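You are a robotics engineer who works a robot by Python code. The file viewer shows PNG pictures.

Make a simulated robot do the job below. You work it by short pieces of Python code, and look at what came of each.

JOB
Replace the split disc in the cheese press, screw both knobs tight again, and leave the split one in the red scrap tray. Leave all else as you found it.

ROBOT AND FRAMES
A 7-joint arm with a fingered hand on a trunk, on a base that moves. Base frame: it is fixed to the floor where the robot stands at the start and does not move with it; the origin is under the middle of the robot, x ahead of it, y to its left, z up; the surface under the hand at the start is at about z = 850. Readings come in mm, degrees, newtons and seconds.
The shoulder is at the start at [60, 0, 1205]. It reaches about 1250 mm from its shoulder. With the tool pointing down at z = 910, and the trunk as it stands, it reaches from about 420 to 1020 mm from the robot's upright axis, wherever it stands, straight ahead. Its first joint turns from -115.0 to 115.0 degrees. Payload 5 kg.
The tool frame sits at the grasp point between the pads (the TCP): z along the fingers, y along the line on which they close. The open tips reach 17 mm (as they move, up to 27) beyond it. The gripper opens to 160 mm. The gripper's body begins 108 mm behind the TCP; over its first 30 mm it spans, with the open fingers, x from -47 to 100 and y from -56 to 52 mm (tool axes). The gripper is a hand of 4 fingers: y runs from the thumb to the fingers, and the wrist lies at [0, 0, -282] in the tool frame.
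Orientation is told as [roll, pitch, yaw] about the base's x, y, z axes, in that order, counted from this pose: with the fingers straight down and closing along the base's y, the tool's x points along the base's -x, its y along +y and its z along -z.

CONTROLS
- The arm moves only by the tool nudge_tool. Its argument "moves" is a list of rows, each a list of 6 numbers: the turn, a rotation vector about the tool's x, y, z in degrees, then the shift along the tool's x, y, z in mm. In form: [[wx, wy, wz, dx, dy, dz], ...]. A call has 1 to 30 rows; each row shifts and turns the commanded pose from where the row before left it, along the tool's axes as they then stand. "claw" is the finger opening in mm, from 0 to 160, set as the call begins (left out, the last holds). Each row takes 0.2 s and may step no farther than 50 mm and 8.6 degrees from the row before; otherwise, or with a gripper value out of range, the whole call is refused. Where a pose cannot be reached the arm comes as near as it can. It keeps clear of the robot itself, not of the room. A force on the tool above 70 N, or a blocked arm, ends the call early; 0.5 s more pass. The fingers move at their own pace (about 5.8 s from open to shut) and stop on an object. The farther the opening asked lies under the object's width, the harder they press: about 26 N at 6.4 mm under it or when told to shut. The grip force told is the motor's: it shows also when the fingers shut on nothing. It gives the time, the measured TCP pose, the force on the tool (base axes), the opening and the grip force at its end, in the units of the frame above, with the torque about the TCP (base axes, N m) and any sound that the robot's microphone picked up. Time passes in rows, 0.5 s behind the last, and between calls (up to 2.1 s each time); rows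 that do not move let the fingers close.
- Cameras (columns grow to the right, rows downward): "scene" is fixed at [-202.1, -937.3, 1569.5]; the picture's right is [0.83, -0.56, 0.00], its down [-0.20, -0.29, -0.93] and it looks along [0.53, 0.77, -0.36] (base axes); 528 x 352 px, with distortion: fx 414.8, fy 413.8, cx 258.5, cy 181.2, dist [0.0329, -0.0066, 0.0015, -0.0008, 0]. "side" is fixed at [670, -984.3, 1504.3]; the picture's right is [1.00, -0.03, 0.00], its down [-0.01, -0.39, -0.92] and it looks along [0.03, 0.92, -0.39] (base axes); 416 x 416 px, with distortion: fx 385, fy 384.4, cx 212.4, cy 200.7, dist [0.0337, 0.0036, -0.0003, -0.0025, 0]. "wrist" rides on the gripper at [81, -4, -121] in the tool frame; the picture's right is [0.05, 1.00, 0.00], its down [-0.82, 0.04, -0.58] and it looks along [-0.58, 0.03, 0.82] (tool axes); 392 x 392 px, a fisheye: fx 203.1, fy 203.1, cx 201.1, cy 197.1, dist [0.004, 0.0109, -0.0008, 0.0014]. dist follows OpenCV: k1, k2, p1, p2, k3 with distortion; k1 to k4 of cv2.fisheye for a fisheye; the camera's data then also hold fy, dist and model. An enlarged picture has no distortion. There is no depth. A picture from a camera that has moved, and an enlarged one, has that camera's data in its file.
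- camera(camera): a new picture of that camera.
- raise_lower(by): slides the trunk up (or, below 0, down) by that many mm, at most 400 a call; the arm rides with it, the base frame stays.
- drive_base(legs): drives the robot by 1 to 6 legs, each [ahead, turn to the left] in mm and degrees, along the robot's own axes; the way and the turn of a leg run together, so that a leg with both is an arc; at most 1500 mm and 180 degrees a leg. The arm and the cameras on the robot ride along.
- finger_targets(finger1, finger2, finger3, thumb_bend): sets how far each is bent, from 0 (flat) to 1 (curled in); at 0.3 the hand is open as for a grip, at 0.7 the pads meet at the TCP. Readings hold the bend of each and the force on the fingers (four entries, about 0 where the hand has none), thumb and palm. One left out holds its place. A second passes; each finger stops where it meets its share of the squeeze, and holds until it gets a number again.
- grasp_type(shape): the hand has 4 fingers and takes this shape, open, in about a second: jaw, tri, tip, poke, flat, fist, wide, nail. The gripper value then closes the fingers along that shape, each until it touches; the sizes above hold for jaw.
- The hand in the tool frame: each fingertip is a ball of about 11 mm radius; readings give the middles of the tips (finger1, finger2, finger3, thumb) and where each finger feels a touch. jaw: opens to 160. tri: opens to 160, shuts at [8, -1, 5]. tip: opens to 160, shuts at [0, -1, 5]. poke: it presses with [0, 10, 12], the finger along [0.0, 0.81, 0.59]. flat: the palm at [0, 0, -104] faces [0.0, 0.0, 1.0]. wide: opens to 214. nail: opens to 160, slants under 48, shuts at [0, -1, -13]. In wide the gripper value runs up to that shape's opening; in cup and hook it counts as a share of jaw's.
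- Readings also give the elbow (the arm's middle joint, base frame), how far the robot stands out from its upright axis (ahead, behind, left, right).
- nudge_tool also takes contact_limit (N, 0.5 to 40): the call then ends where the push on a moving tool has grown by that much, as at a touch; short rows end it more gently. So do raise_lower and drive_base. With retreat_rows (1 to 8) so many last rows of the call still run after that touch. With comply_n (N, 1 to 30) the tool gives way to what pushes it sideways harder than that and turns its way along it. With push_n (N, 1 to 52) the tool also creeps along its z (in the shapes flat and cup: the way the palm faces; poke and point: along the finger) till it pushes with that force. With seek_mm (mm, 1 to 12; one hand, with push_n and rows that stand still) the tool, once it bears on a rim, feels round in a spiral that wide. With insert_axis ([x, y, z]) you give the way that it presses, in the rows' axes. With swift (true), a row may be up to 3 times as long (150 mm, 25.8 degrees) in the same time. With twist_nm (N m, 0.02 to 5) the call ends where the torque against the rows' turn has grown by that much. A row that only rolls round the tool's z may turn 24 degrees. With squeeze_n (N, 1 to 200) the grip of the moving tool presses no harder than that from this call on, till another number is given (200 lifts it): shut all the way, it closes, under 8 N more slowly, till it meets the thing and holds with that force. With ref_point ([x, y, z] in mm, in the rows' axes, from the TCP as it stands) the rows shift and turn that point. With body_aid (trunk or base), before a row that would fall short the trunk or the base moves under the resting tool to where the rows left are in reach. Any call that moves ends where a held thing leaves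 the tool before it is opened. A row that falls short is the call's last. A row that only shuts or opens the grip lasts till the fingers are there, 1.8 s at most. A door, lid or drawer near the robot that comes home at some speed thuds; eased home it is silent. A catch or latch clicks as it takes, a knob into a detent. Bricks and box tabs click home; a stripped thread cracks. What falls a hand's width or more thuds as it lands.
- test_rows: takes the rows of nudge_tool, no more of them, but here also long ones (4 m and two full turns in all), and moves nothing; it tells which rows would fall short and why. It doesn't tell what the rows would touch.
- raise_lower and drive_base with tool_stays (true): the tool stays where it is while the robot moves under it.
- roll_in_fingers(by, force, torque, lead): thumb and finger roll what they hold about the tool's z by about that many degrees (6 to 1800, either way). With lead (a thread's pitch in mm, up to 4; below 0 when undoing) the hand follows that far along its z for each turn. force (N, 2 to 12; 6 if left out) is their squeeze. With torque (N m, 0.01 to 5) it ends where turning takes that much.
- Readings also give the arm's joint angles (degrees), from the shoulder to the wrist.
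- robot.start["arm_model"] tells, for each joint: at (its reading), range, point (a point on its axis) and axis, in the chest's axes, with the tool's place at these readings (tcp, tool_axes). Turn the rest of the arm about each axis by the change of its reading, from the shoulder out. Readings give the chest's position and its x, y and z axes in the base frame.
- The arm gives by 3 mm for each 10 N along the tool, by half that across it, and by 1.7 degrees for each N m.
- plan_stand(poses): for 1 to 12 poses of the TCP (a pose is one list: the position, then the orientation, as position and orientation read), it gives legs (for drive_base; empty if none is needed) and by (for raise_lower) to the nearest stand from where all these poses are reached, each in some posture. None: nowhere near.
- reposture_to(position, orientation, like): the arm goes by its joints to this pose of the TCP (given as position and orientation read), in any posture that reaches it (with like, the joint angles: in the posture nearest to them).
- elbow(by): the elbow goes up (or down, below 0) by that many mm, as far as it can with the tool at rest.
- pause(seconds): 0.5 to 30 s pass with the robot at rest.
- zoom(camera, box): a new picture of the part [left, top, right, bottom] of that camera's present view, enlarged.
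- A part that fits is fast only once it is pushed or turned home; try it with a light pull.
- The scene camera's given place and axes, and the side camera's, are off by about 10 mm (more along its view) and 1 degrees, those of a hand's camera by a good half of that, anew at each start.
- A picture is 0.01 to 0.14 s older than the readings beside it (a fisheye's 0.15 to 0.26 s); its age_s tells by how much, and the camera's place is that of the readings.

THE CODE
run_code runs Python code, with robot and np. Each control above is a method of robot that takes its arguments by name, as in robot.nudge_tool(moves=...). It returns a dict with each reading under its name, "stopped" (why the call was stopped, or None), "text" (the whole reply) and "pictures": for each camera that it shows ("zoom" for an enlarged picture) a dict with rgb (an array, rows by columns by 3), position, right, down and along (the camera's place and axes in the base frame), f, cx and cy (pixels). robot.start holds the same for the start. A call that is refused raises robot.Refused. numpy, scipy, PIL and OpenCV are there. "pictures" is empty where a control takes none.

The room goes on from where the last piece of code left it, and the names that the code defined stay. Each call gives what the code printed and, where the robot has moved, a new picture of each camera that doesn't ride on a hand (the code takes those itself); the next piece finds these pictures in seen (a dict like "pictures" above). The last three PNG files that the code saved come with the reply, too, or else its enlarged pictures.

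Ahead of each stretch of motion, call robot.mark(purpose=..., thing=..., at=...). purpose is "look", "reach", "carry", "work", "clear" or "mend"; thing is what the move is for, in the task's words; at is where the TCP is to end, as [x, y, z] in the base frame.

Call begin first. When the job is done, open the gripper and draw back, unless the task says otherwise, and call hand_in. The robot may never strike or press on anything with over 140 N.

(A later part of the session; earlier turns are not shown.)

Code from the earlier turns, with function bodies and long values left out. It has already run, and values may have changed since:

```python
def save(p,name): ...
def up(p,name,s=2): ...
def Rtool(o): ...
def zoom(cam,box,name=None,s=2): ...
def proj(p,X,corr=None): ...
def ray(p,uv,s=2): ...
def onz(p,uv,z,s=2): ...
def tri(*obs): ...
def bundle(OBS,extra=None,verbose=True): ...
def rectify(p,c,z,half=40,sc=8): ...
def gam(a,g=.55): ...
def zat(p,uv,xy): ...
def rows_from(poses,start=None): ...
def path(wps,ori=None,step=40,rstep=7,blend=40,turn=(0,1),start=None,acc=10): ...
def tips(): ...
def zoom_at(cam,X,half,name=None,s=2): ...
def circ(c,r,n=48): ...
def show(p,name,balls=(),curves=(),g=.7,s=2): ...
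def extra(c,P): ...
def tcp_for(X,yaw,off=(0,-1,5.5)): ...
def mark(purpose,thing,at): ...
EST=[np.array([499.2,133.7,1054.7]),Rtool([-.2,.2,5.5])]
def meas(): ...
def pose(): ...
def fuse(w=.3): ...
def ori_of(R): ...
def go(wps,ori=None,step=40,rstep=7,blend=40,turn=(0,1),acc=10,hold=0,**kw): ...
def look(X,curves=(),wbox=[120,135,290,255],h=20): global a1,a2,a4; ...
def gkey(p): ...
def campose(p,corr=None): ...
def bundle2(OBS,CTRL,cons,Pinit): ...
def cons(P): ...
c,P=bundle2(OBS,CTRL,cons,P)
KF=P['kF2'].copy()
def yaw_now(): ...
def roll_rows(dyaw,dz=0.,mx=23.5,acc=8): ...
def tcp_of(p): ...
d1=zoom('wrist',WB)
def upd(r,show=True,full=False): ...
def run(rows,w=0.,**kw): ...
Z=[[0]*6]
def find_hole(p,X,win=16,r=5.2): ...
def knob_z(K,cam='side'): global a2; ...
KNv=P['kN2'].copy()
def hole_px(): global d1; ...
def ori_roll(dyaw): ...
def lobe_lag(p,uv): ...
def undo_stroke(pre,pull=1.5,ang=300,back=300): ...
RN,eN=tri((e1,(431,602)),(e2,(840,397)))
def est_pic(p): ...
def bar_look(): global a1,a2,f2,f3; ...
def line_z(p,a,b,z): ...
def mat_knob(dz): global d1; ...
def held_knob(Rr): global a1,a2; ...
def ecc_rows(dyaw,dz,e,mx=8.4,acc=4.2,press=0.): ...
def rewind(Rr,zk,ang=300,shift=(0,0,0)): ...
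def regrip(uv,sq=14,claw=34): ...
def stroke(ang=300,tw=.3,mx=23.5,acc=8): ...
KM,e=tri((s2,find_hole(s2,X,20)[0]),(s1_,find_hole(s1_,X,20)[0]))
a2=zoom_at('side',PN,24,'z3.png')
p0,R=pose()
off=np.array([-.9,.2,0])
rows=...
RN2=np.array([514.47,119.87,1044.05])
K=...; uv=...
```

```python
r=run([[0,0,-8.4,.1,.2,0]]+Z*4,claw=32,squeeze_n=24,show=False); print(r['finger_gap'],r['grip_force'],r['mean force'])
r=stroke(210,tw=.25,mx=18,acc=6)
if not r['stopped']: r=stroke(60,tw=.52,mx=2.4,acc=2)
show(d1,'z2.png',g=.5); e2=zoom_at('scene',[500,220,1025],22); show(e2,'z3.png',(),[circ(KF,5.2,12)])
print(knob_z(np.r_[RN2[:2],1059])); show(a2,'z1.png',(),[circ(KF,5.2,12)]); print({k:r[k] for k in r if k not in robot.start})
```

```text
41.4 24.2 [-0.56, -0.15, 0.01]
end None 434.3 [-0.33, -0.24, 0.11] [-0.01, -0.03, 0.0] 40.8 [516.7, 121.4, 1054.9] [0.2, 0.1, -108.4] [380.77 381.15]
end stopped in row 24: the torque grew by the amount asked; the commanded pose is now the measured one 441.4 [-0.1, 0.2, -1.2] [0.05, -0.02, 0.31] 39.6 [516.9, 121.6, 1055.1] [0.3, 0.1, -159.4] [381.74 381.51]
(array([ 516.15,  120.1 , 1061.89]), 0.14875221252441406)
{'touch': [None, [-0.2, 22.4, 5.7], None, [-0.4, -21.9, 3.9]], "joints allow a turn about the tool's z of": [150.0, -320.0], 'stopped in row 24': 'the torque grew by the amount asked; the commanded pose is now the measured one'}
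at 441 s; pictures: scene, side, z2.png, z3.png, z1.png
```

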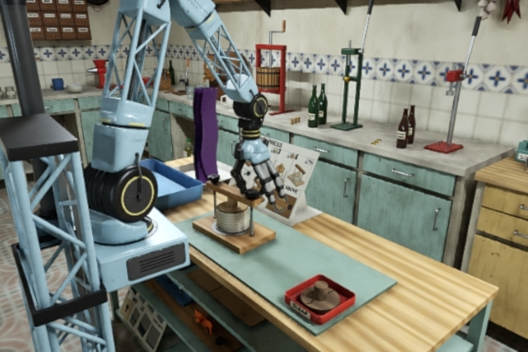

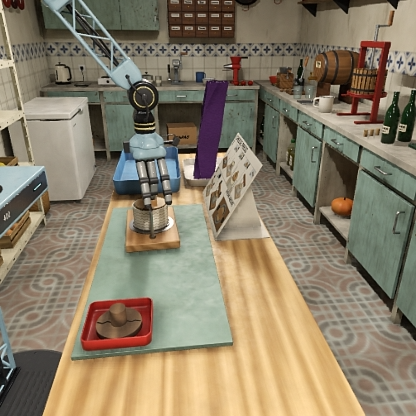

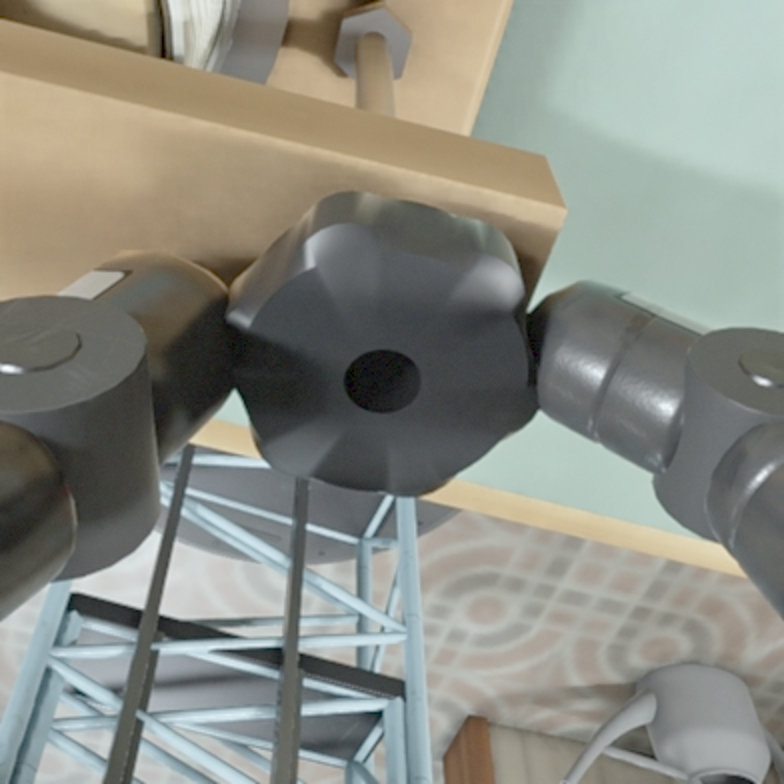

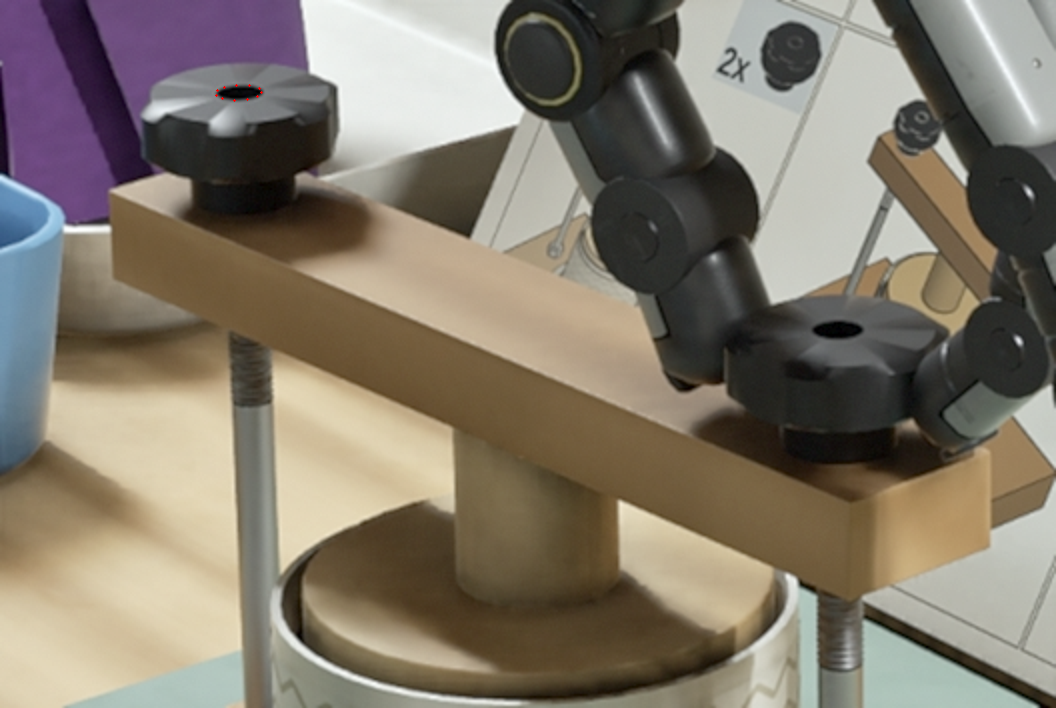

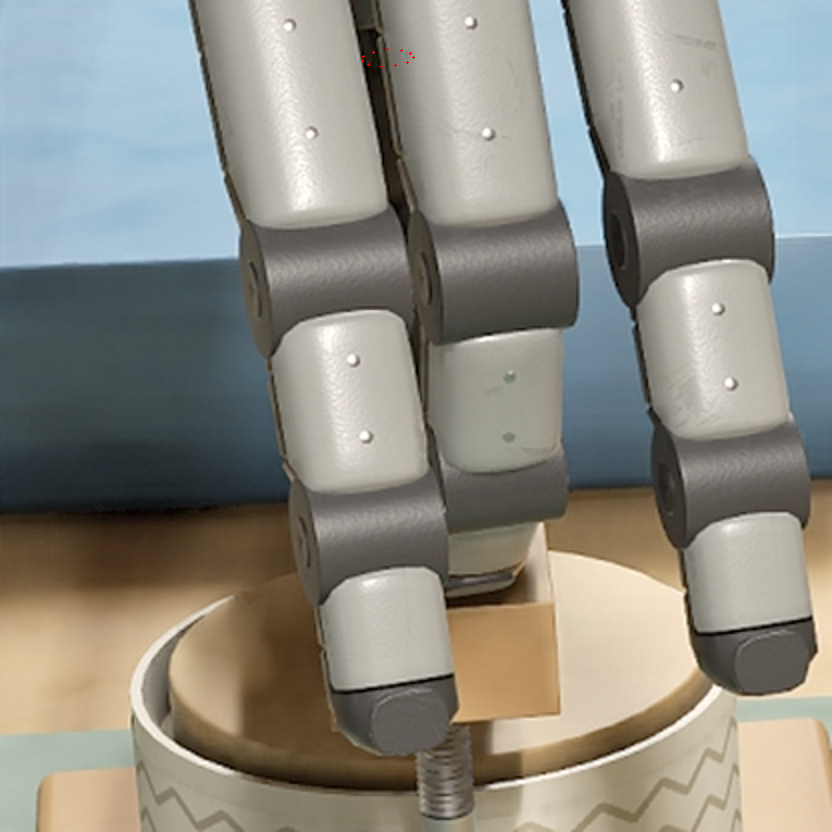

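```python
end=[550,40,1230]; mark('clear','near knob',end)
run(Z*3,claw=70,show=False)
p0=EST[0].copy()
r=go([[p0[0],p0[1],1160],end],None,step=32,blend=60,acc=8,claw=130,hold=1)
e2=zoom_at('scene',[500,220,980],42,'z1.png'); e1=zoom_at('side',[530,-20,930],125,'z2.png')
s_=zoom_at('side',[500,220,1035],22,'z3.png'); c_=zoom_at('scene',[500,220,1035],22)
for X in (np.r_[RN2[:2],1059],KF): print(tri((s_,find_hole(s_,X,10)[0]),(c_,find_hole(c_,X,10)[0])))
print(P['kN'],P['kF'])
```

```text
stopped: None | time=446.1 position=[548.0, 37.6, 1230.4] orientation=[0.2, 0.0, -160.2] wrist_torque=[0.02, -0.05, 0.0] finger_gap=128.4 grip_force=0.0 finger forces=[0.1, 0.0, 0.1, 0.0, 0.0, 0.0] fingertips=[[31.0, 125.3, -14.9], [0.5, 74.9, 5.5], [-29.5, 124.0, -14.4], [-0.2, -78.2, 4.6]] joint angles=[-15.6, 2.8, -11.5, 116.6, 0.5, 60.5, 74.1] contact_force=[0.1, 0.1, 0.3]
   extra: {"joints allow a turn about the tool's z of": [90.0, -240.0]}
   est [ 550.   40. 1230.] [   0.3    0.1 -159.4]
(array([ 514.34,  119.88, 1059.2 ]), [0.08, 0.08])
(array([ 485.58,  318.21, 1059.06]), [0.05, 0.05])
[ 498.81  133.22 1058.98] [ 479.33  332.2  1059.17]
at 446 s; pictures: scene, side, z1.png, z2.png, z3.png
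```

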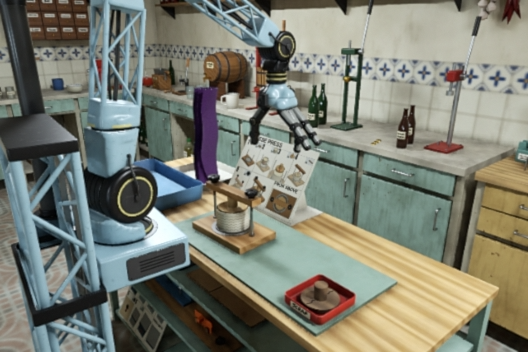

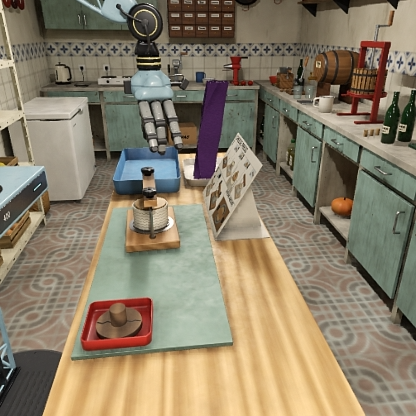

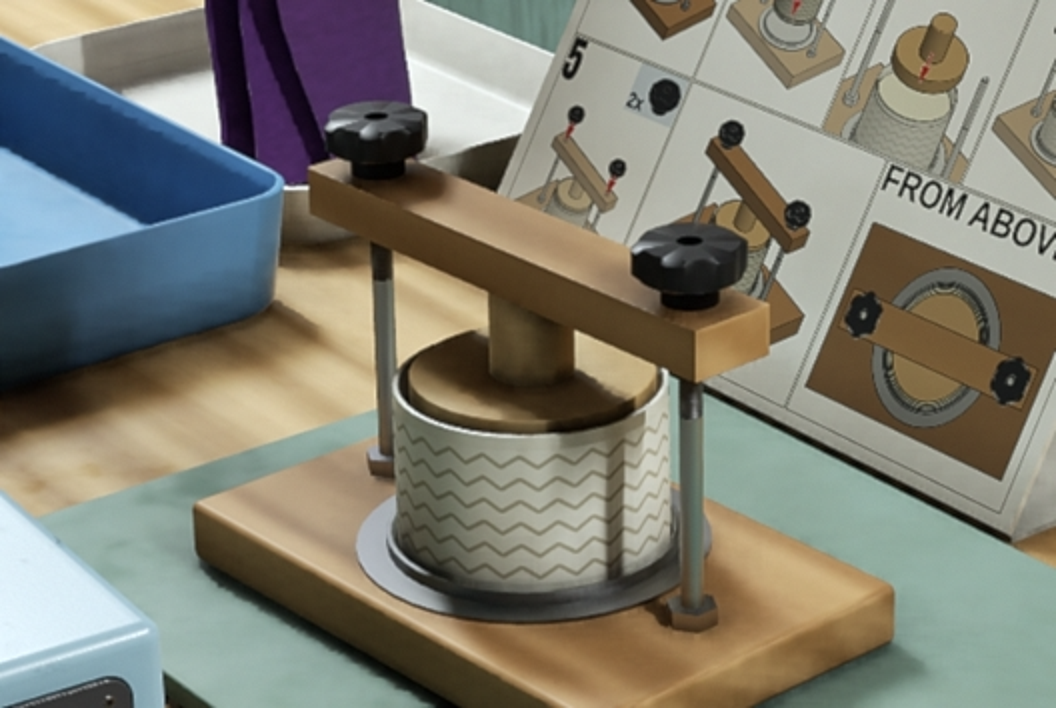

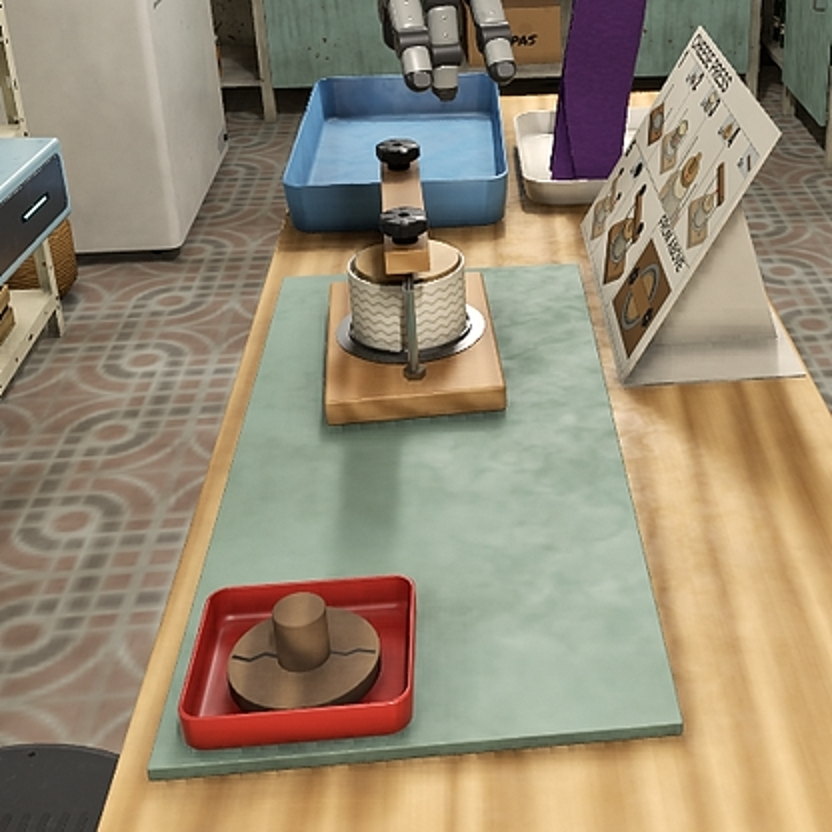

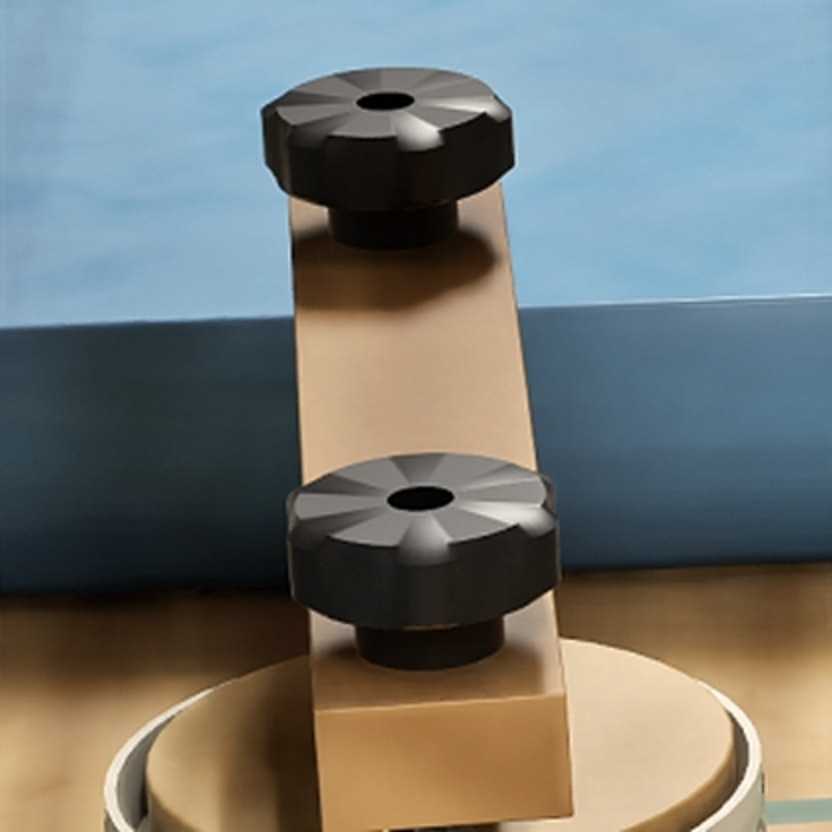

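Request:
hand_in()

```text
Handed in.
```

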